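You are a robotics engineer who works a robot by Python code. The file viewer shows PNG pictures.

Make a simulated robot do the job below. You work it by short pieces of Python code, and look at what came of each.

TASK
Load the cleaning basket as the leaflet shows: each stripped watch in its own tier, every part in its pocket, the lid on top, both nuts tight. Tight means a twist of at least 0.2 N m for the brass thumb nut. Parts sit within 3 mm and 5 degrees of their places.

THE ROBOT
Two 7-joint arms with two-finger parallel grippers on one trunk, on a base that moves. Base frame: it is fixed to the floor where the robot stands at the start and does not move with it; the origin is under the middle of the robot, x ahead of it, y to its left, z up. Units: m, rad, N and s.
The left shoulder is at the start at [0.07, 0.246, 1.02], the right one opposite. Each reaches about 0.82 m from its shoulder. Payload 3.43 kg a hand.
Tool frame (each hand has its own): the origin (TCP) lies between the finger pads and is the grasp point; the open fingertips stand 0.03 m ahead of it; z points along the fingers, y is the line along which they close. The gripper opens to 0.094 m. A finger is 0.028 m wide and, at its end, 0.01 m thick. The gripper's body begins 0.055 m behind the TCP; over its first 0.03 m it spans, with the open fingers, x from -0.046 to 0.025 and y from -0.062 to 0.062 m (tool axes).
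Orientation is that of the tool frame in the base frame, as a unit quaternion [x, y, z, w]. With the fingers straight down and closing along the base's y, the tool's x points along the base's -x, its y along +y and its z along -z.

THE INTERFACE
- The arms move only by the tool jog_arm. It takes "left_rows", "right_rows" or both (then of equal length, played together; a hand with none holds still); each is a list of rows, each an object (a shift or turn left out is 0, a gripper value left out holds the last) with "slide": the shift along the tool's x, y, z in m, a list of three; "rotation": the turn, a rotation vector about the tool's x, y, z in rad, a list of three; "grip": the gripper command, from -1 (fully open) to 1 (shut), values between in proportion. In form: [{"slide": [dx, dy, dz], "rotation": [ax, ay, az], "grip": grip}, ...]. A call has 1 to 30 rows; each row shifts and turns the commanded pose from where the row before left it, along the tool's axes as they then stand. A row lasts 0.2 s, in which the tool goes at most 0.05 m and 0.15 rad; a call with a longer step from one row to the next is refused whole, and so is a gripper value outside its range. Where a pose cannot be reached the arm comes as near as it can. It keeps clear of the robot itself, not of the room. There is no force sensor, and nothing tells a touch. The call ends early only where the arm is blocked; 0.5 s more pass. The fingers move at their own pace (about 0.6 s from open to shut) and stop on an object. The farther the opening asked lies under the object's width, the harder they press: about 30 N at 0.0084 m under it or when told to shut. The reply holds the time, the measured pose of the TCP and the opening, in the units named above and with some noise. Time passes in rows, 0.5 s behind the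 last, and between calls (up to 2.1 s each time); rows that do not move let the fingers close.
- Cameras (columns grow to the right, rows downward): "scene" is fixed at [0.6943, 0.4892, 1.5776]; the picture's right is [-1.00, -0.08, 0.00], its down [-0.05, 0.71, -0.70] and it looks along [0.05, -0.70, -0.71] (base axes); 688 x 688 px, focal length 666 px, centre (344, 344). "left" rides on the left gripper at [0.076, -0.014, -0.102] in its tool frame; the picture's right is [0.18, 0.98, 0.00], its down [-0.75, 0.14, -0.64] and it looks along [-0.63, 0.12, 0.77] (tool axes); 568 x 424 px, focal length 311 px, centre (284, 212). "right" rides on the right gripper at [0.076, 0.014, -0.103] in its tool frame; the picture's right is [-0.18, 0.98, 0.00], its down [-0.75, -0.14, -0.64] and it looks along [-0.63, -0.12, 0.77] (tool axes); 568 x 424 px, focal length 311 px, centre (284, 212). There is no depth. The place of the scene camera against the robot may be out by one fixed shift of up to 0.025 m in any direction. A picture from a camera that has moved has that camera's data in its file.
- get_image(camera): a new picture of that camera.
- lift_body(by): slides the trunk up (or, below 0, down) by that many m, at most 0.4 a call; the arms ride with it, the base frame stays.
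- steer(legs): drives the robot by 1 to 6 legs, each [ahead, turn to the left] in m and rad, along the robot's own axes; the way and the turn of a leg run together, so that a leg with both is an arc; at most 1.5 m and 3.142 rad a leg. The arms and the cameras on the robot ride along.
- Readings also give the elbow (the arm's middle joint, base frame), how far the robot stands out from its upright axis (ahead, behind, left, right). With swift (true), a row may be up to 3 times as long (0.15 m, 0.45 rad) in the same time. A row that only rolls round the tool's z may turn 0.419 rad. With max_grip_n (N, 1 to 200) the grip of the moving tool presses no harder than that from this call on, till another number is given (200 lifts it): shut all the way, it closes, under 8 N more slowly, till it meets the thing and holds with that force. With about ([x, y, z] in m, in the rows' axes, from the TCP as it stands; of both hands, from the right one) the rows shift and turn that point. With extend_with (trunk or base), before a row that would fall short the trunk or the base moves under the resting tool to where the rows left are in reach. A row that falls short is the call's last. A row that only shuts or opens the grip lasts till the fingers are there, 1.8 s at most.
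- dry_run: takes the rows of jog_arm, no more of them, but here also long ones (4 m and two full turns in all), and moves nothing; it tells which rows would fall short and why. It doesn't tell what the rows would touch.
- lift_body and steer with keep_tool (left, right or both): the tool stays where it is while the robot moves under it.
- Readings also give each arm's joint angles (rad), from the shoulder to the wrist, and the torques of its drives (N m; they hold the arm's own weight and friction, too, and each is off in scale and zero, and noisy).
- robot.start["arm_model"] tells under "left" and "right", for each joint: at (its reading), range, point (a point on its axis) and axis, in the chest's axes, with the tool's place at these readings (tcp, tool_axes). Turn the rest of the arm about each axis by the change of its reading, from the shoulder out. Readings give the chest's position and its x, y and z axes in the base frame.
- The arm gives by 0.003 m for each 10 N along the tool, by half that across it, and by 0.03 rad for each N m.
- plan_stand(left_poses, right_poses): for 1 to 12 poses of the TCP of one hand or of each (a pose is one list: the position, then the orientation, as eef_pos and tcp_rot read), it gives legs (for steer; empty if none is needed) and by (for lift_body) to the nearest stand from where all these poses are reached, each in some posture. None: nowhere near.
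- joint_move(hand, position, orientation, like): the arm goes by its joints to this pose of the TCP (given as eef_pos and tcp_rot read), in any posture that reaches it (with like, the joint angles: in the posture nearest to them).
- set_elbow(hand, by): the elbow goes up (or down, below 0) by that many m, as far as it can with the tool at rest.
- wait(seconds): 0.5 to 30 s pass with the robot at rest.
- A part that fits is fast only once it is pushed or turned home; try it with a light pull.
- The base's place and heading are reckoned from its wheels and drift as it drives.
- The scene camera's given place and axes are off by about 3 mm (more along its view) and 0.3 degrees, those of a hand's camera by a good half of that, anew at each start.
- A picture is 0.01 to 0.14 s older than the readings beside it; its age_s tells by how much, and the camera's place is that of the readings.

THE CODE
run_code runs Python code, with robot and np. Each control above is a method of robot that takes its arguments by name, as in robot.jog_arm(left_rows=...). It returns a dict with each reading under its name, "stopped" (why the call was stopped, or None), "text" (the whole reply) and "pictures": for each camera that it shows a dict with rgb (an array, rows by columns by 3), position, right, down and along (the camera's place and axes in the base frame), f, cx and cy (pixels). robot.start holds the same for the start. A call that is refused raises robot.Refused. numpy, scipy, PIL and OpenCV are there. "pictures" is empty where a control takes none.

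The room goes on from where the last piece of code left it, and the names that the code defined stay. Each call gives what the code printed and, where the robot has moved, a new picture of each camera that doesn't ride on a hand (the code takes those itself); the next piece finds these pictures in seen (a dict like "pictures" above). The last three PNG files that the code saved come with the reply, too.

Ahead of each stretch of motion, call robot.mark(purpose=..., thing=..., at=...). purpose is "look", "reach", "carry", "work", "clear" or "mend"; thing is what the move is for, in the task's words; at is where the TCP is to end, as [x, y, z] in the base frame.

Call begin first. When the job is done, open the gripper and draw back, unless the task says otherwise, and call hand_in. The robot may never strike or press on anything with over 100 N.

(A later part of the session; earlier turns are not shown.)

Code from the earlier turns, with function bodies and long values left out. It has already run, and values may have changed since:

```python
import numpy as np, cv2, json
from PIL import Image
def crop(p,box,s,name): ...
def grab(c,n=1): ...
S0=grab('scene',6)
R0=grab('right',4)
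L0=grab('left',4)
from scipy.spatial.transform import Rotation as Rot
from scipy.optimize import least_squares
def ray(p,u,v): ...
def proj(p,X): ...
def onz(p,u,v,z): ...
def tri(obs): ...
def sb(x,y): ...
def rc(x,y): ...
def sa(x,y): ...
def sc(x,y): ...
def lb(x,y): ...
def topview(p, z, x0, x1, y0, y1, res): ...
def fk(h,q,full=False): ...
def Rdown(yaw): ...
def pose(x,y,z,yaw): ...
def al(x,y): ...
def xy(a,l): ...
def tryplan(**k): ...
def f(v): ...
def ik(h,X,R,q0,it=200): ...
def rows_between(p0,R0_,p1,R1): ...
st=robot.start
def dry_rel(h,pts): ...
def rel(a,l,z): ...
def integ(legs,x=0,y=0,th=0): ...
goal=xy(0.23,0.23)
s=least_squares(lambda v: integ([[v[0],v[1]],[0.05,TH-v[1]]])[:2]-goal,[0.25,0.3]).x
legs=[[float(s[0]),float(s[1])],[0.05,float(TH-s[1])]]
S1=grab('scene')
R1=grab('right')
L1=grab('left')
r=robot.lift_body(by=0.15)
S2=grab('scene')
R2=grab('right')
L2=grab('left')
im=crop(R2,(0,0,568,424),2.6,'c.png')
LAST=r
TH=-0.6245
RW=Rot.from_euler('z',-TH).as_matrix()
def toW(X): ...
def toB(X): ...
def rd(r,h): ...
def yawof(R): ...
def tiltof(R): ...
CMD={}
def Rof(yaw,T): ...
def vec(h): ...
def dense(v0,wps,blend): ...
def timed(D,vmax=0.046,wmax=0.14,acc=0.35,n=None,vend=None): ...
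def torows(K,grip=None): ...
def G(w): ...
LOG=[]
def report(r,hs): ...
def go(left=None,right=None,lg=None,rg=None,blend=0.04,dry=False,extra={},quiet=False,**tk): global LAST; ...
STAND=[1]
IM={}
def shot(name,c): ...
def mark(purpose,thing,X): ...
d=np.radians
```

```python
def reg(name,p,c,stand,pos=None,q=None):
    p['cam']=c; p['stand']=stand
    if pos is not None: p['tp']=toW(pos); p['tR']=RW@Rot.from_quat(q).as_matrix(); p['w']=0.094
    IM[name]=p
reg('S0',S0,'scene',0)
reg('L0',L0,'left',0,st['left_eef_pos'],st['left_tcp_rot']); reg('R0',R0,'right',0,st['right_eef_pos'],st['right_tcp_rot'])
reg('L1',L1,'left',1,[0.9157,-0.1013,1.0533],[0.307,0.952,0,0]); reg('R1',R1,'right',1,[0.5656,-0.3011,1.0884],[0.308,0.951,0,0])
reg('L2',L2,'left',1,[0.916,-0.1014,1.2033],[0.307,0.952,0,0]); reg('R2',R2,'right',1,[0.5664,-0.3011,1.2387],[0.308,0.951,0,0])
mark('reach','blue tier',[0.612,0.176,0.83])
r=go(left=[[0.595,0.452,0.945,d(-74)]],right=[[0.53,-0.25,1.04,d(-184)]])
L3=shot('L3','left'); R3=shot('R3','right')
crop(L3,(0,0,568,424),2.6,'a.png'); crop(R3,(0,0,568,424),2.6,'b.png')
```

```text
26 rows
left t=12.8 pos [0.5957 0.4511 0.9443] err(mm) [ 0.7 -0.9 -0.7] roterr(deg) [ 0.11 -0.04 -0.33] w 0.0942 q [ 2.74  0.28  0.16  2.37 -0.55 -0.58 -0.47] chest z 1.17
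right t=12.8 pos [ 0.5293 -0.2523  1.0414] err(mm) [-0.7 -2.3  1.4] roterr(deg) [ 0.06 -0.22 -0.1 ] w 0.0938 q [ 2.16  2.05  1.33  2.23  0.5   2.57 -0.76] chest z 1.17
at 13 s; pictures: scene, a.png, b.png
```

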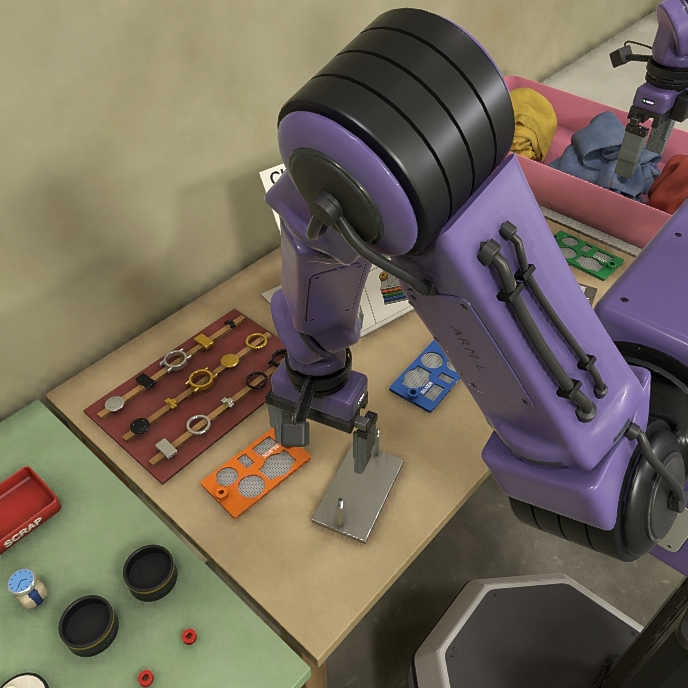

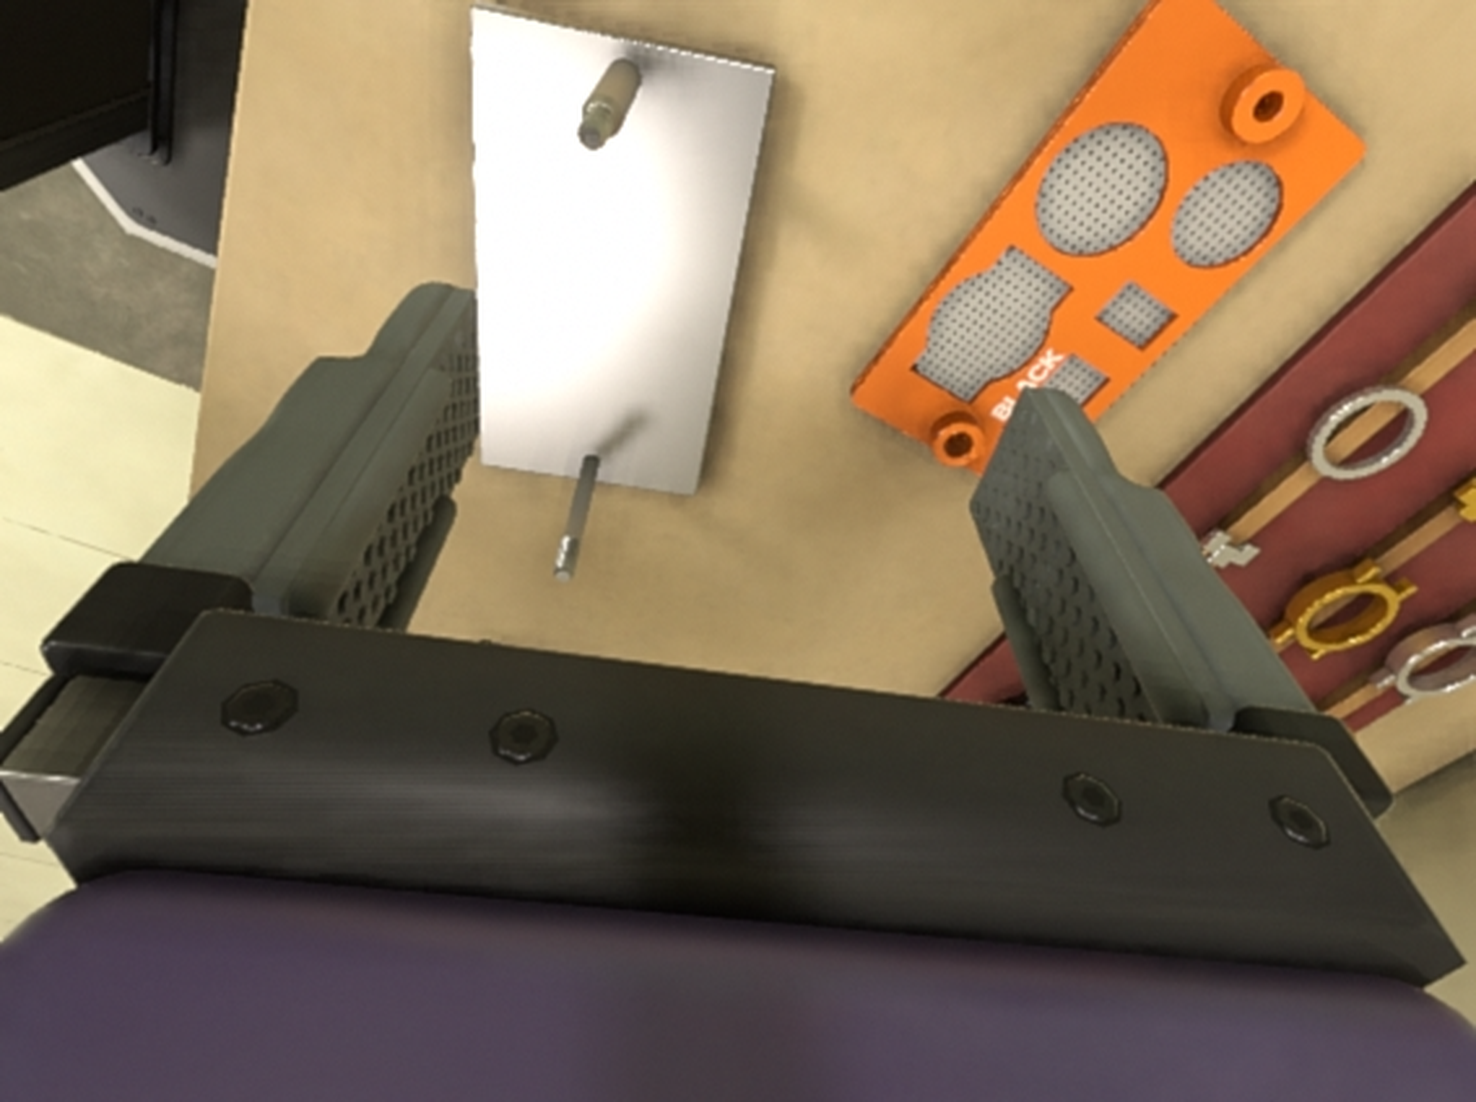

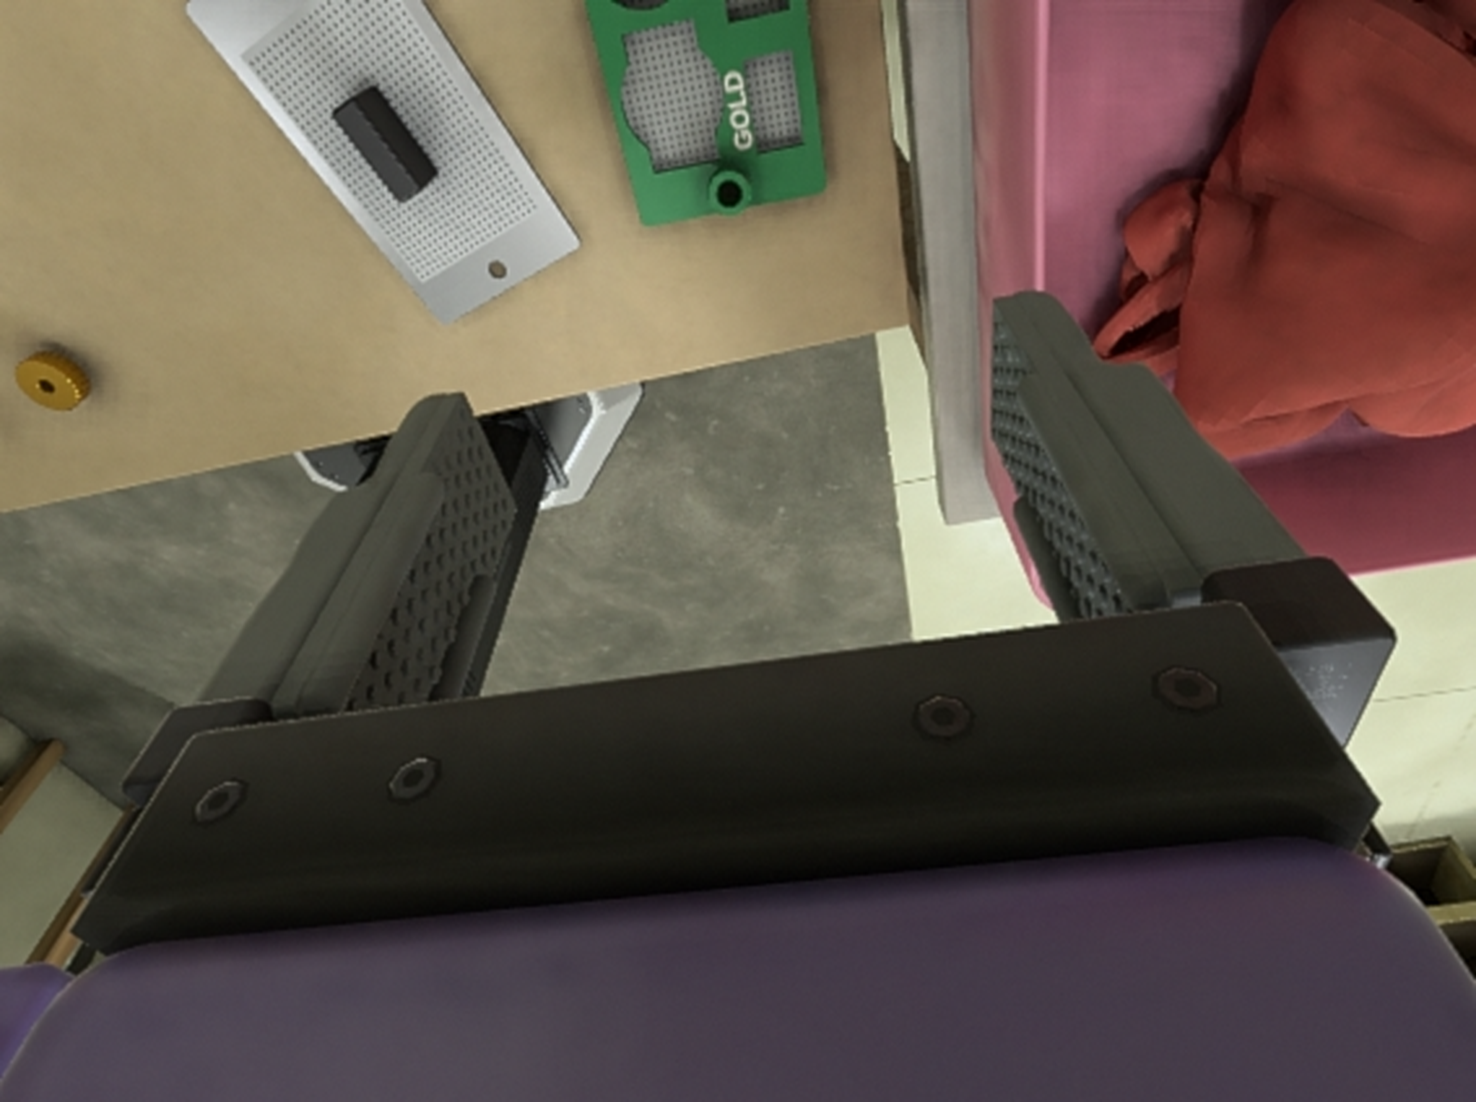

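```python
r=go(left=[[0.607,0.29,0.935,d(-83)],[0.613,0.198,0.885,d(-87)]],blend=0.1)
L4=shot('L4','left')
crop(L4,(0,0,568,424),2.6,'a.png'); crop(L3,(170,0,310,230),6,'b.png'); crop(L3,(320,0,540,200),6,'c.png')
```

```text
9 rows
left t=15.2 pos [0.6102 0.1993 0.8831] err(mm) [-2.8  1.3 -1.9] roterr(deg) [-0.16  0.2  -0.09] w 0.0942 q [ 2.33 -0.27  0.68  1.86 -0.44 -0.66 -0.16] chest z 1.1686
at 15 s; pictures: scene, a.png, b.png, c.png
```

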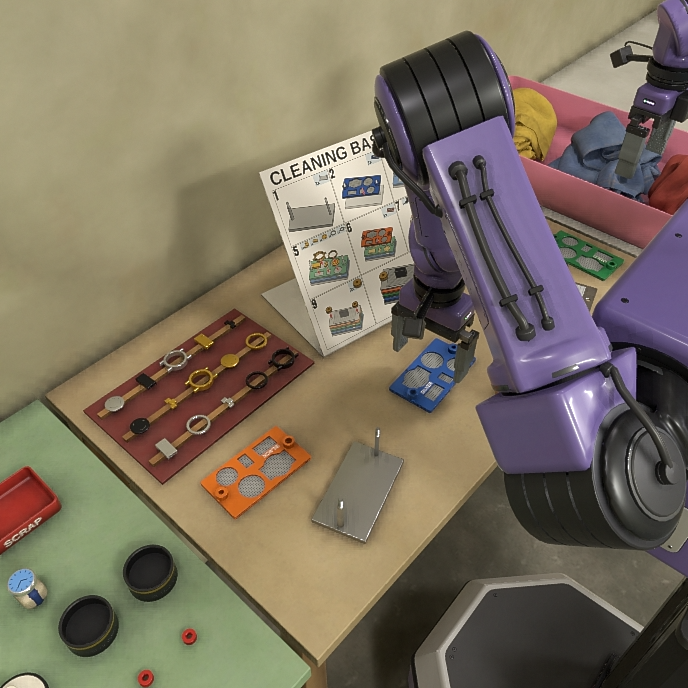

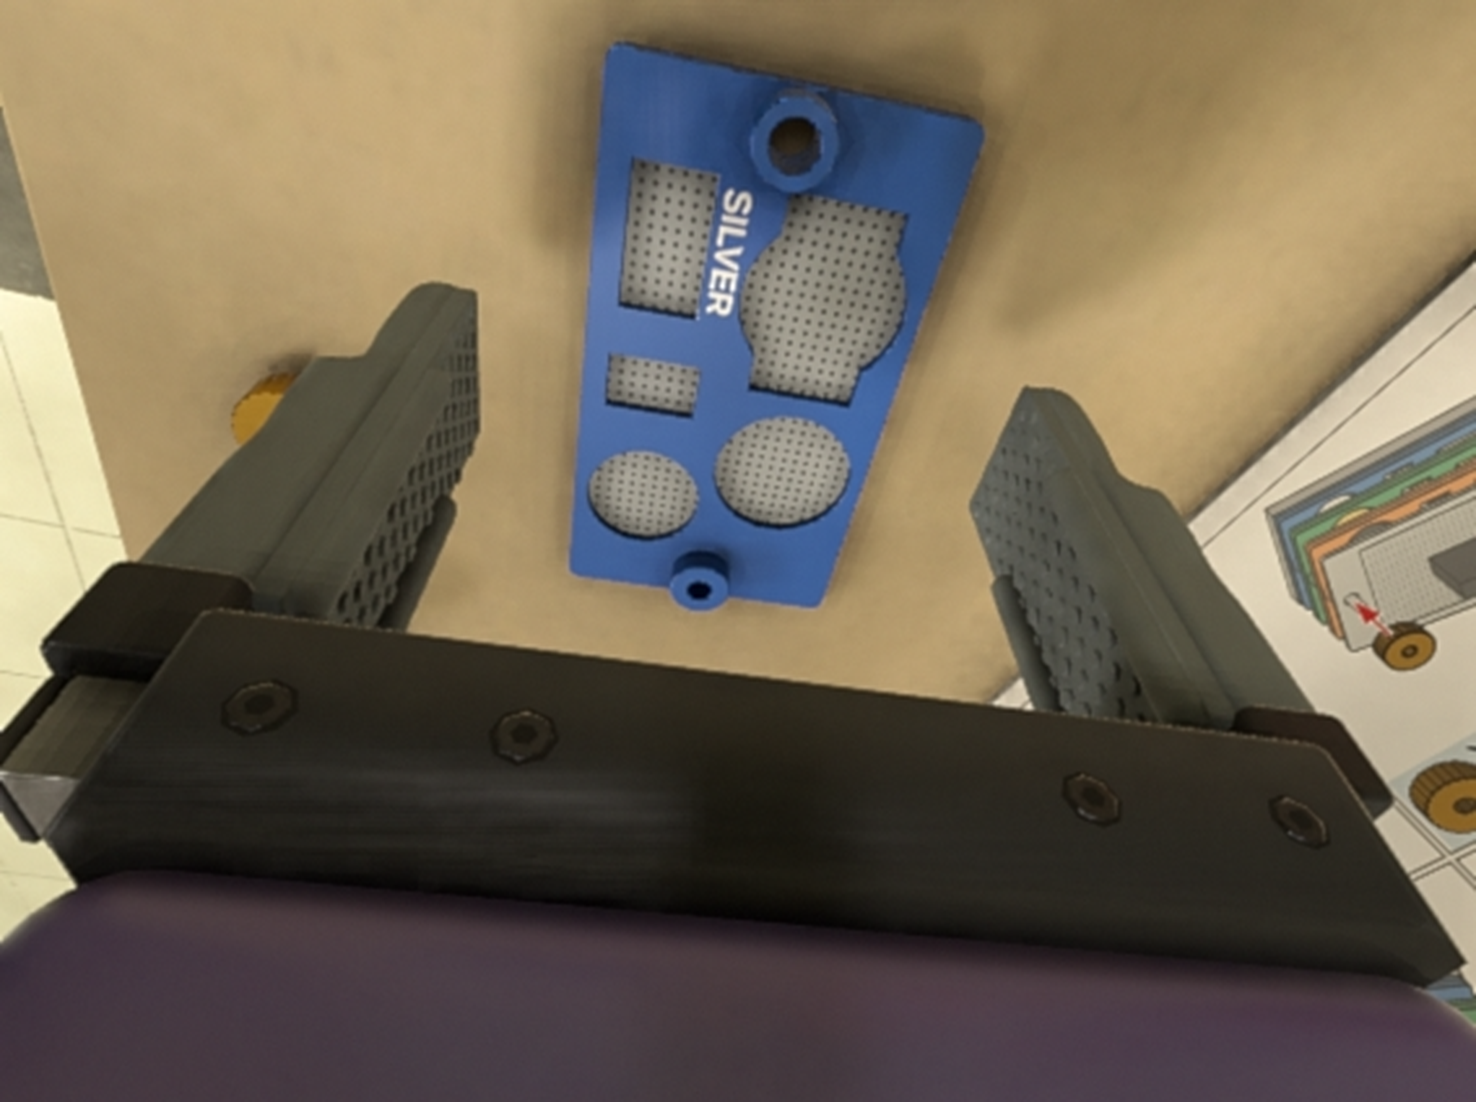

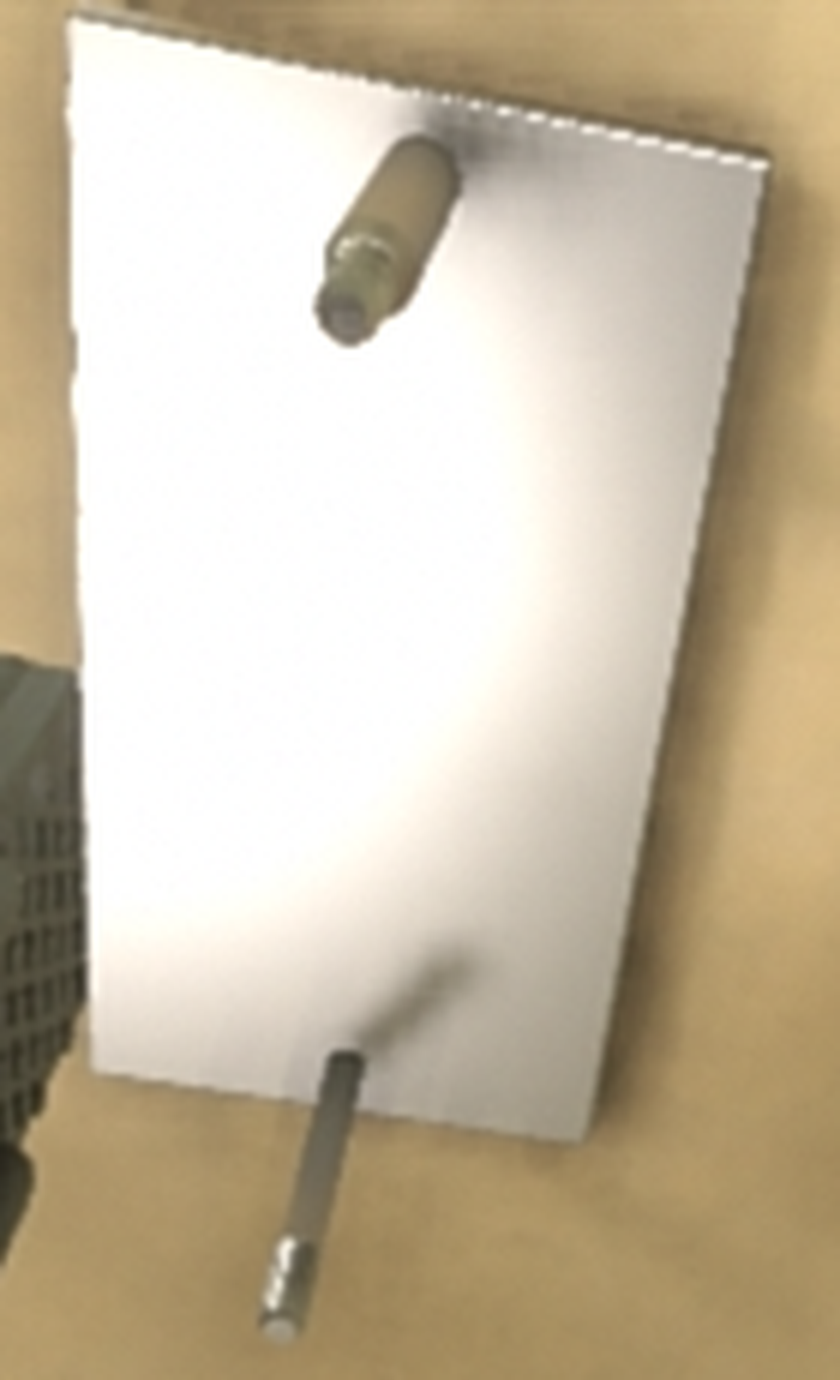

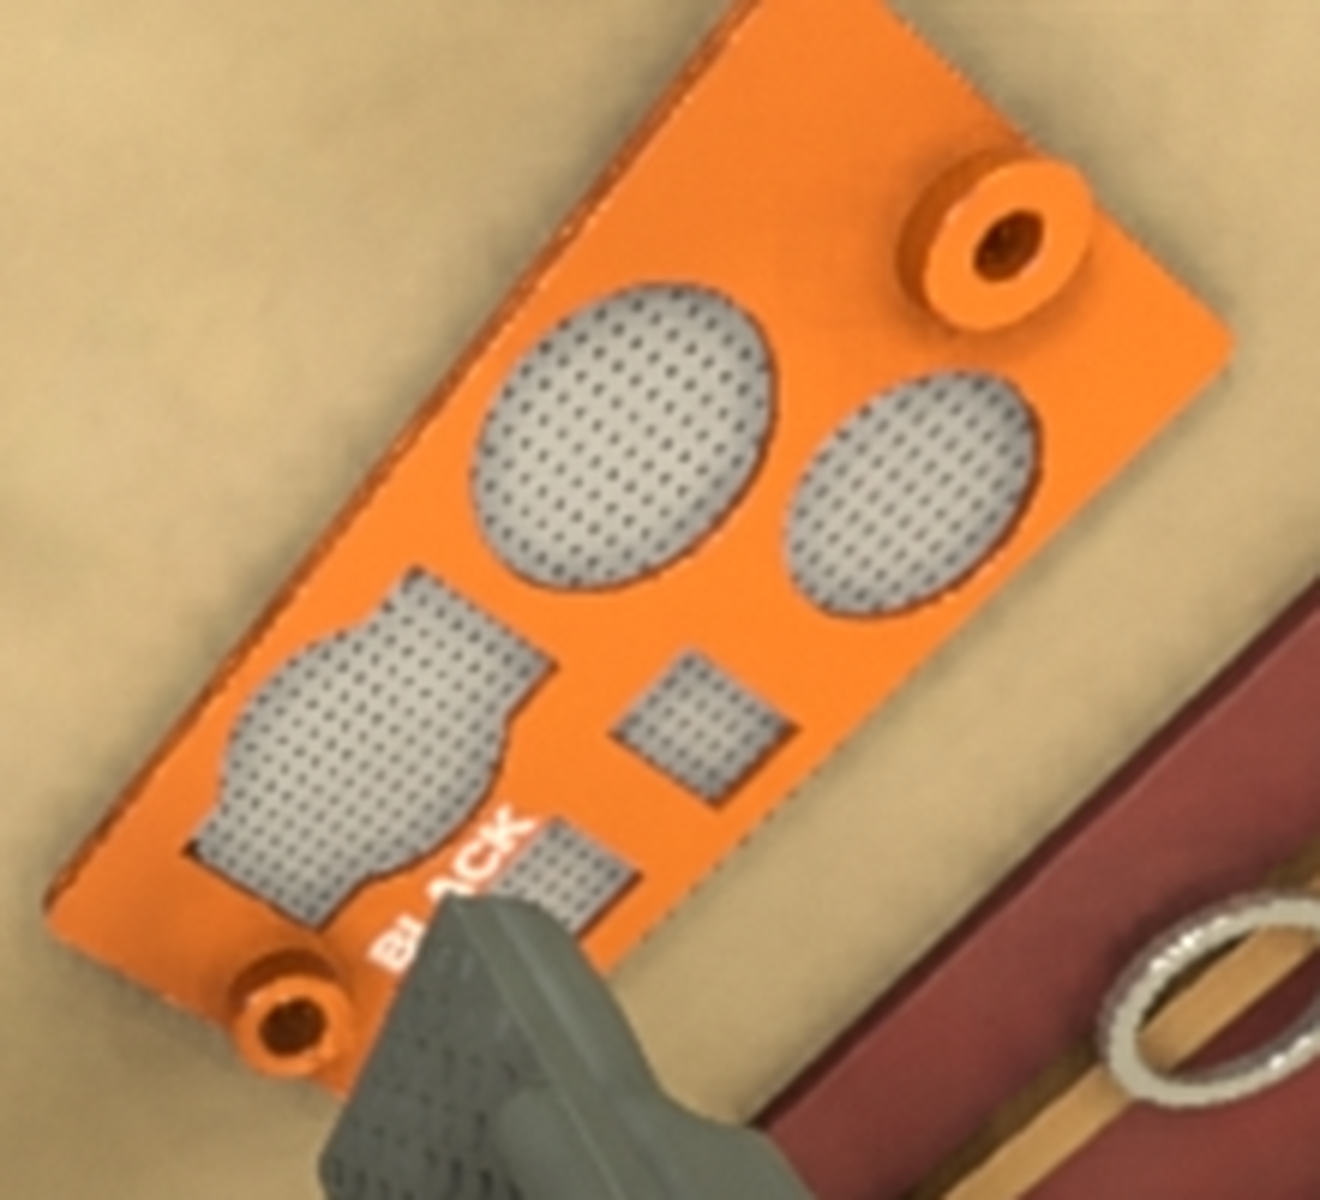

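```python
def camW(p): return toW(p['position']), RW@np.stack([p['right'],p['down'],p['along']],1)
for n_ in ['L1','L2','L3','L4','R1','R2','R3']:
    p=IM[n_]; c,Rc=camW(p); M=p['tR'].T@Rc
    print(n_,p['tR'].T@(c-p['tp'])*1000,Rot.from_matrix(M).as_rotvec())
for i in range(3):
    r=robot.wait(seconds=0.5); LAST=r; report(r,['left'])
    p=shot(f'L4_{i}','left'); c,Rc=camW(p); M=p['tR'].T@Rc
    print('   ',c,p['tR'].T@(c-p['tp'])*1000,Rot.from_matrix(M).as_rotvec())
    g=lambda p:cv2.cvtColor(p['rgb'],cv2.COLOR_RGB2GRAY).astype(np.float32)[10:230,210:370]
    print('   shift',cv2.phaseCorrelate(g(L4),g(p)))
```

```text
L1 [  76.2241  -12.7285 -102.6   ] [-0.579  -0.481   1.3268]
L2 [  75.1953  -14.3289 -103.    ] [-0.5783 -0.4814  1.3261]
L3 [  77.901   -13.8609 -102.4884] [-0.5811 -0.4843  1.3242]
L4 [  77.5238  -14.6879 -103.1454] [-0.5786 -0.4808  1.3285]
R1 [  76.8648   13.2549 -103.2   ] [-0.5069 -0.6096  1.6767]
R2 [  76.2956   11.4449 -102.8   ] [-0.5039 -0.6066  1.6776]
R3 [  75.6172   14.4108 -103.5361] [-0.5062 -0.6091  1.6761]
left t=15.7 pos [0.6103 0.1995 0.883 ] err(mm) [-2.7  1.5 -2. ] roterr(deg) [-0.    0.26 -0.4 ] w 0.0942 q [ 2.33 -0.27  0.68  1.86 -0.44 -0.67 -0.16] chest z 1.1687
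    [0.5923 0.2766 0.986 ] [  77.833   -15.0238 -102.9227] [-0.5812 -0.4815  1.325 ]
   shift ((-0.18128116663778826, 1.0465272340842944), 0.9314220987955729)
left t=16.2 pos [0.6104 0.1997 0.883 ] err(mm) [-2.6  1.7 -2. ] roterr(deg) [-0.    0.26 -0.4 ] w 0.0942 q [ 2.33 -0.27  0.68  1.86 -0.44 -0.67 -0.16] chest z 1.1687
    [0.5923 0.2767 0.986 ] [  77.7493  -14.9691 -102.923 ] [-0.5815 -0.4814  1.3247]
   shift ((-0.2699269546929486, 1.1507390887764615), 0.9533239483303494)
left t=16.7 pos [0.6104 0.1997 0.883 ] err(mm) [-2.6  1.7 -2. ] roterr(deg) [-0.    0.26 -0.4 ] w 0.0942 q [ 2.33 -0.27  0.68  1.86 -0.44 -0.67 -0.16] chest z 1.1687
    [0.5923 0.2767 0.986 ] [  77.7493  -14.9691 -102.923 ] [-0.5815 -0.4814  1.3247]
   shift ((-0.2762797695989434, 1.1686679250845629), 0.9447630812327067)
at 17 s; pictures: scene
```

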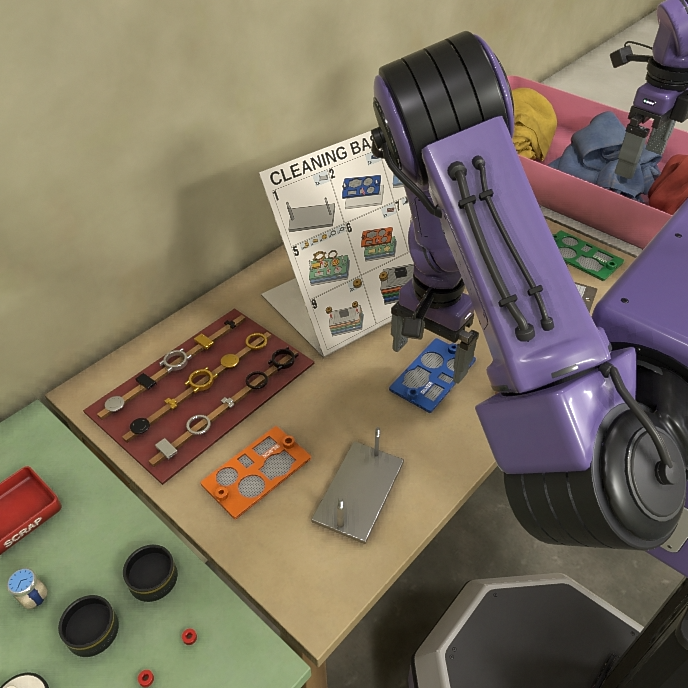

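```python
L4=IM['L4_2']
MN={}
for h,ks in (('left',['L0','L1','L2','L3','L4_2']),('right',['R0','R1','R2','R3'])):
    ts=[];rs=[]
    for k in ks:
        p=IM[k]; c,Rc=camW(p); ts.append(p['tR'].T@(c-p['tp'])); rs.append(p['tR'].T@Rc)
    MN[h]=(np.mean(ts,0),Rot.from_matrix(rs).mean().as_matrix()); print(h,MN[h])
MN['left']=(np.array([0.0762,-0.014,-0.1025]),MN['left'][1]); MN['right']=(np.array([0.0762,0.0136,-0.103]),MN['right'][1])
def mk(p,c,Rc): return dict(rgb=p['rgb'],position=np.array(c),right=Rc[:,0],down=Rc[:,1],along=Rc[:,2],f=p['f'],cx=p['cx'],cy=p['cy'])
def wv(p): return mk(p,*camW(p))
def ortho(v,z,c,yaw,sx,sy,res=0.0001):
    # image right = object x, image up = object y
    xs=np.arange(-sx,sx,res)+res/2; ys=np.arange(sy,-sy,-res)-res/2
    X,Y=np.meshgrid(xs,ys); cs,sn=np.cos(yaw),np.sin(yaw)
    uv=proj(v,np.stack([c[0]+cs*X-sn*Y,c[1]+sn*X+cs*Y,np.full_like(X,z)],-1)).astype(np.float32)-.5
    return cv2.remap(v['rgb'],uv[...,0],uv[...,1],cv2.INTER_CUBIC)
def tiles(ims,name,cols=2):
    ims=[np.asarray(i) for i in ims]; h=max(i.shape[0] for i in ims); w=max(i.shape[1] for i in ims)
    rows=-(-len(ims)//cols); A=np.zeros((rows*h,cols*w,3),np.uint8)
    for k,i in enumerate(ims): A[k//cols*h:k//cols*h+i.shape[0],k%cols*w:k%cols*w+i.shape[1]]=i
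    Image.fromarray(A).save(name)
Image.fromarray(ortho(wv(L4),0.803,[0.613,0.177],d(93),0.08,0.05)).save('a.png')
tiles([crop(L4,(150,100,200,200),10,'t.png'),crop(L4,(360,135,420,235),10,'t.png')],'b.png')
tiles([crop(R3,(150,140,210,240),10,'t.png'),crop(R3,(365,100,425,200),10,'t.png')],'c.png')
for h in MN:
    v=mk(L4,*MN[h]); print(h,[proj(v,[x,y,0.03]) for y in (-.047,.047) for x in (.014,-.014)])
```

```text
left (array([ 0.0765, -0.0139, -0.1029]), array([[ 0.1834, -0.7536, -0.6313],
       [ 0.983 ,  0.141 ,  0.1173],
       [ 0.0006, -0.6421,  0.7666]]))
right (array([ 0.0765,  0.0131, -0.1031]), array([[-0.1841, -0.7541, -0.6304],
       [ 0.9829, -0.1417, -0.1176],
       [-0.0006, -0.6413,  0.7673]]))
left [array([184.7482, 114.8186]), array([185.7765, 168.3032]), array([386.0676, 149.8772]), array([365.5495, 196.0613])]
right [array([183.127 , 149.6267]), array([203.4954, 195.7555]), array([383.9646, 114.4839]), array([382.9125, 167.9059])]
at 17 s; pictures: b.png, t.png, c.png
```

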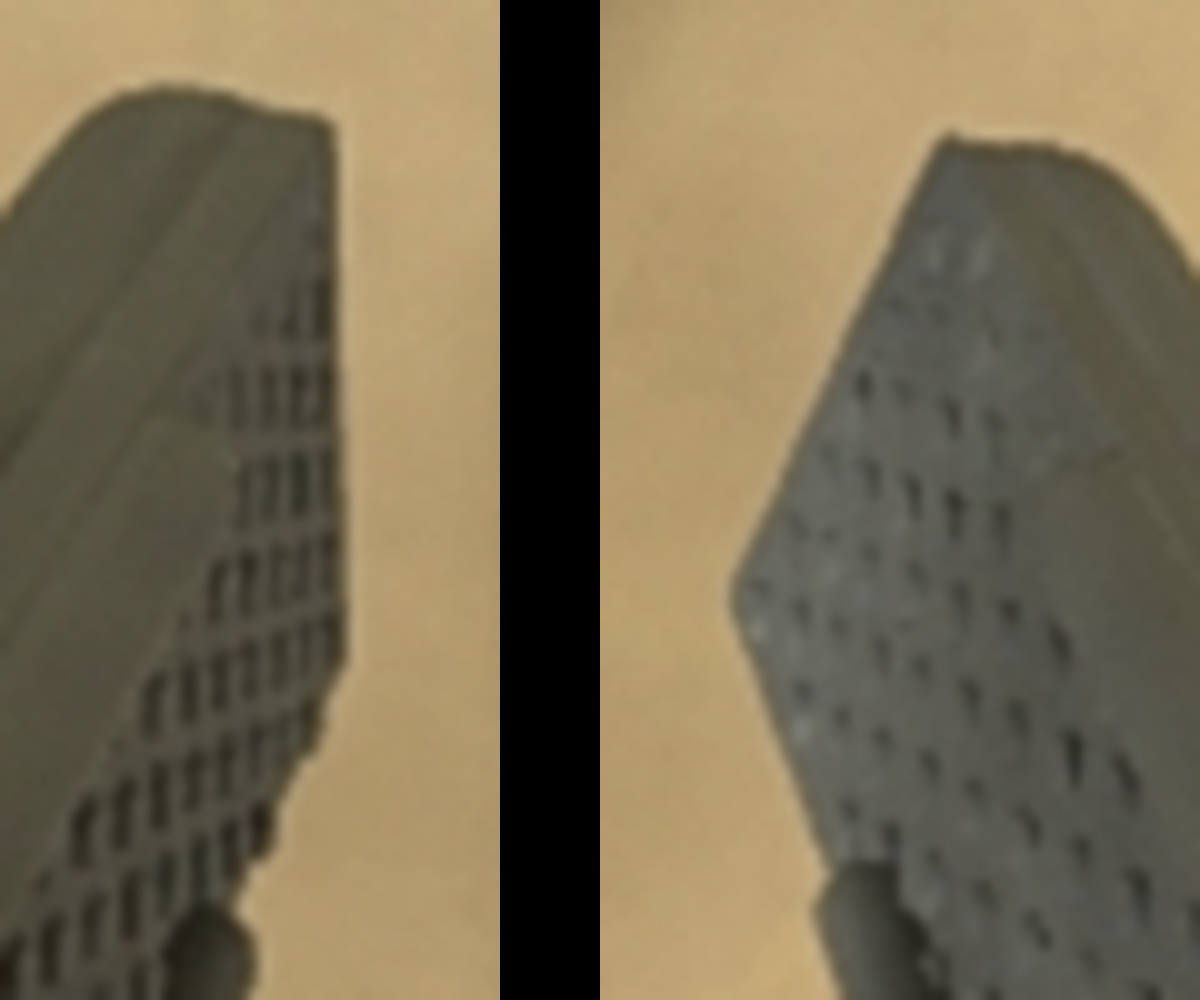

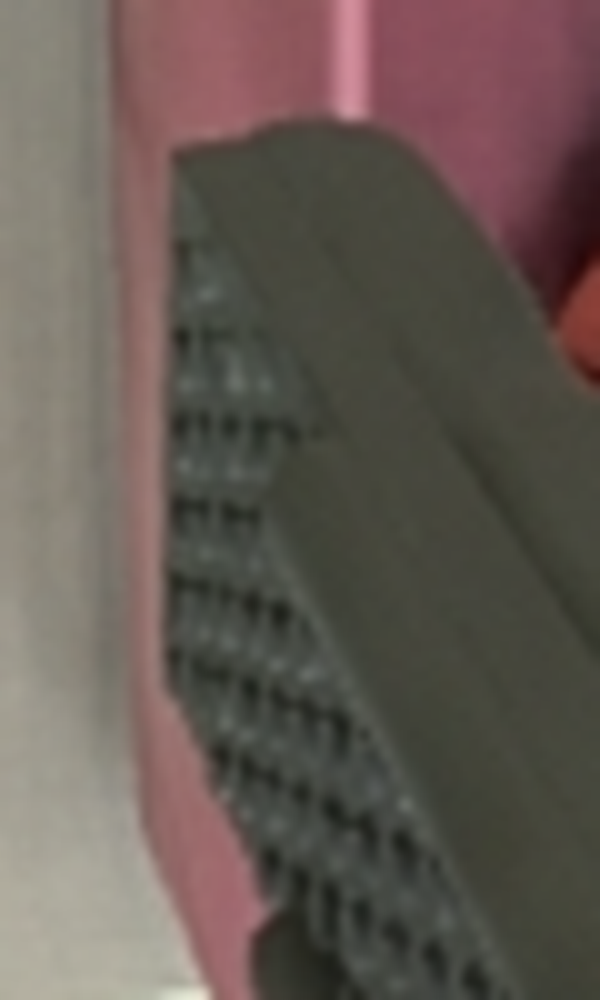

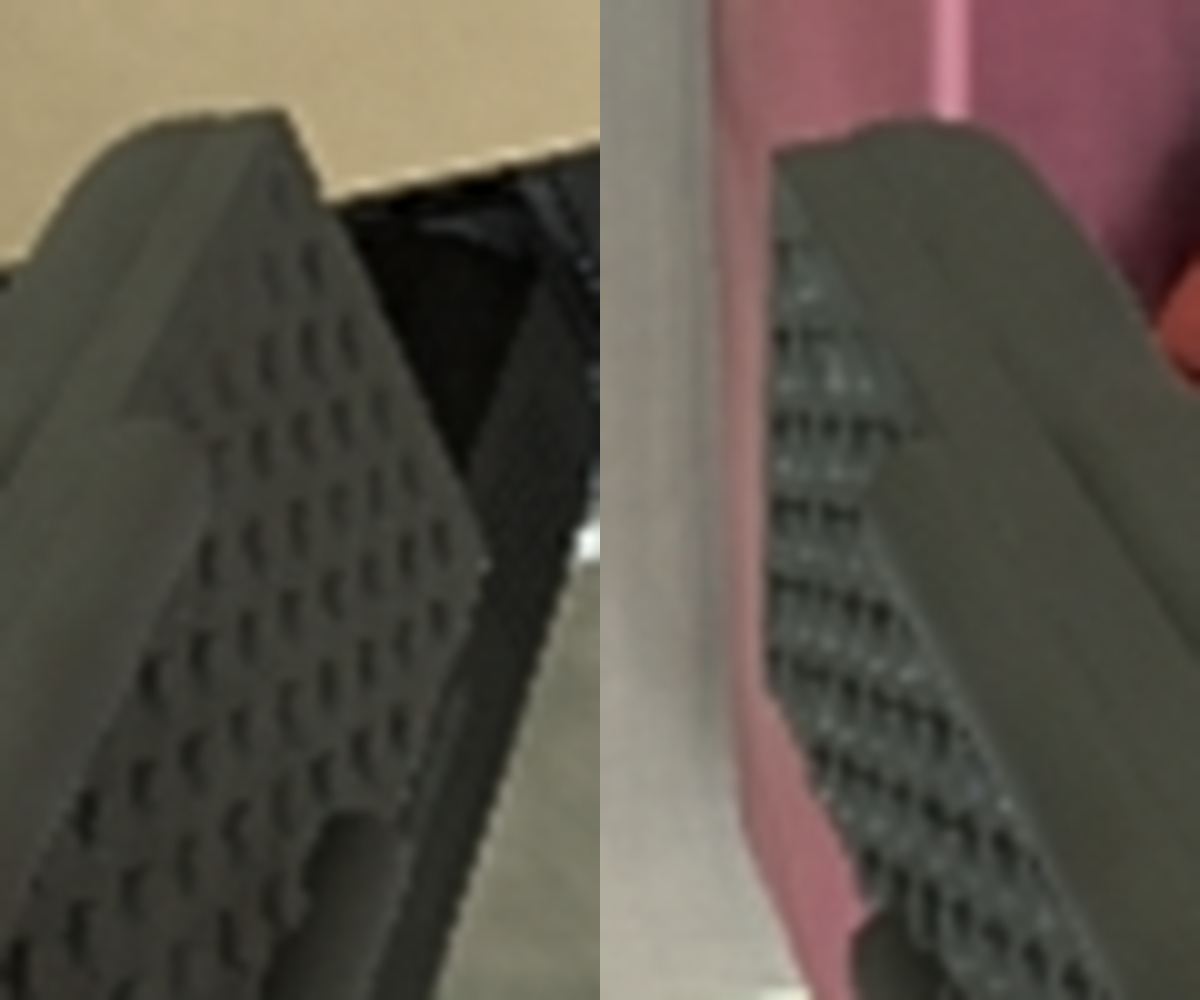

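```python
def crop(p,box,s,name=None):
    a=p['rgb'] if isinstance(p,dict) else p
    im=Image.fromarray(a).crop(box); im=im.resize((int(im.width*s),int(im.height*s)),Image.LANCZOS)
    if name: im.save(name)
    return im
def grid(a,sx,sy,res,step=0.01):
    a=a.copy()
    for x in np.arange(-round(sx/step)*step,sx,step):
        u=int(round((x+sx)/res)); cv2.line(a,(u,0),(u,12),(255,255,255),1); cv2.putText(a,f'{x*1000:.0f}',(u+2,24),0,.45,(255,255,255),1)
    for y in np.arange(-round(sy/step)*step,sy,step):
        u=int(round((sy-y)/res)); cv2.line(a,(0,u),(12,u),(255,255,255),1); cv2.putText(a,f'{y*1000:.0f}',(14,u+4),0,.45,(255,255,255),1)
    return a
Image.fromarray(grid(ortho(wv(L4),0.803,[0.613,0.177],d(93),0.08,0.05),.08,.05,1e-4)).save('a.png')
Image.fromarray(grid(ortho(wv(L1),0.812,[0.885,0.43],d(90),0.16,0.11,2e-4),.16,.11,2e-4,.02)).save('b.png')
tiles([ortho(wv(L3),0.803,[0.62,0.45],d(90),0.16,0.16,4e-4),ortho(wv(R3),0.803,[0.57,-0.18],d(90),0.16,0.16,4e-4),ortho(wv(R2),0.803,[0.57,-0.18],d(90),0.16,0.16,4e-4),ortho(wv(S0),0.793,[0.57,-0.18],d(90),0.16,0.16,4e-4)],'c.png')
```

```text
at 17 s; pictures: a.png, b.png, c.png
```

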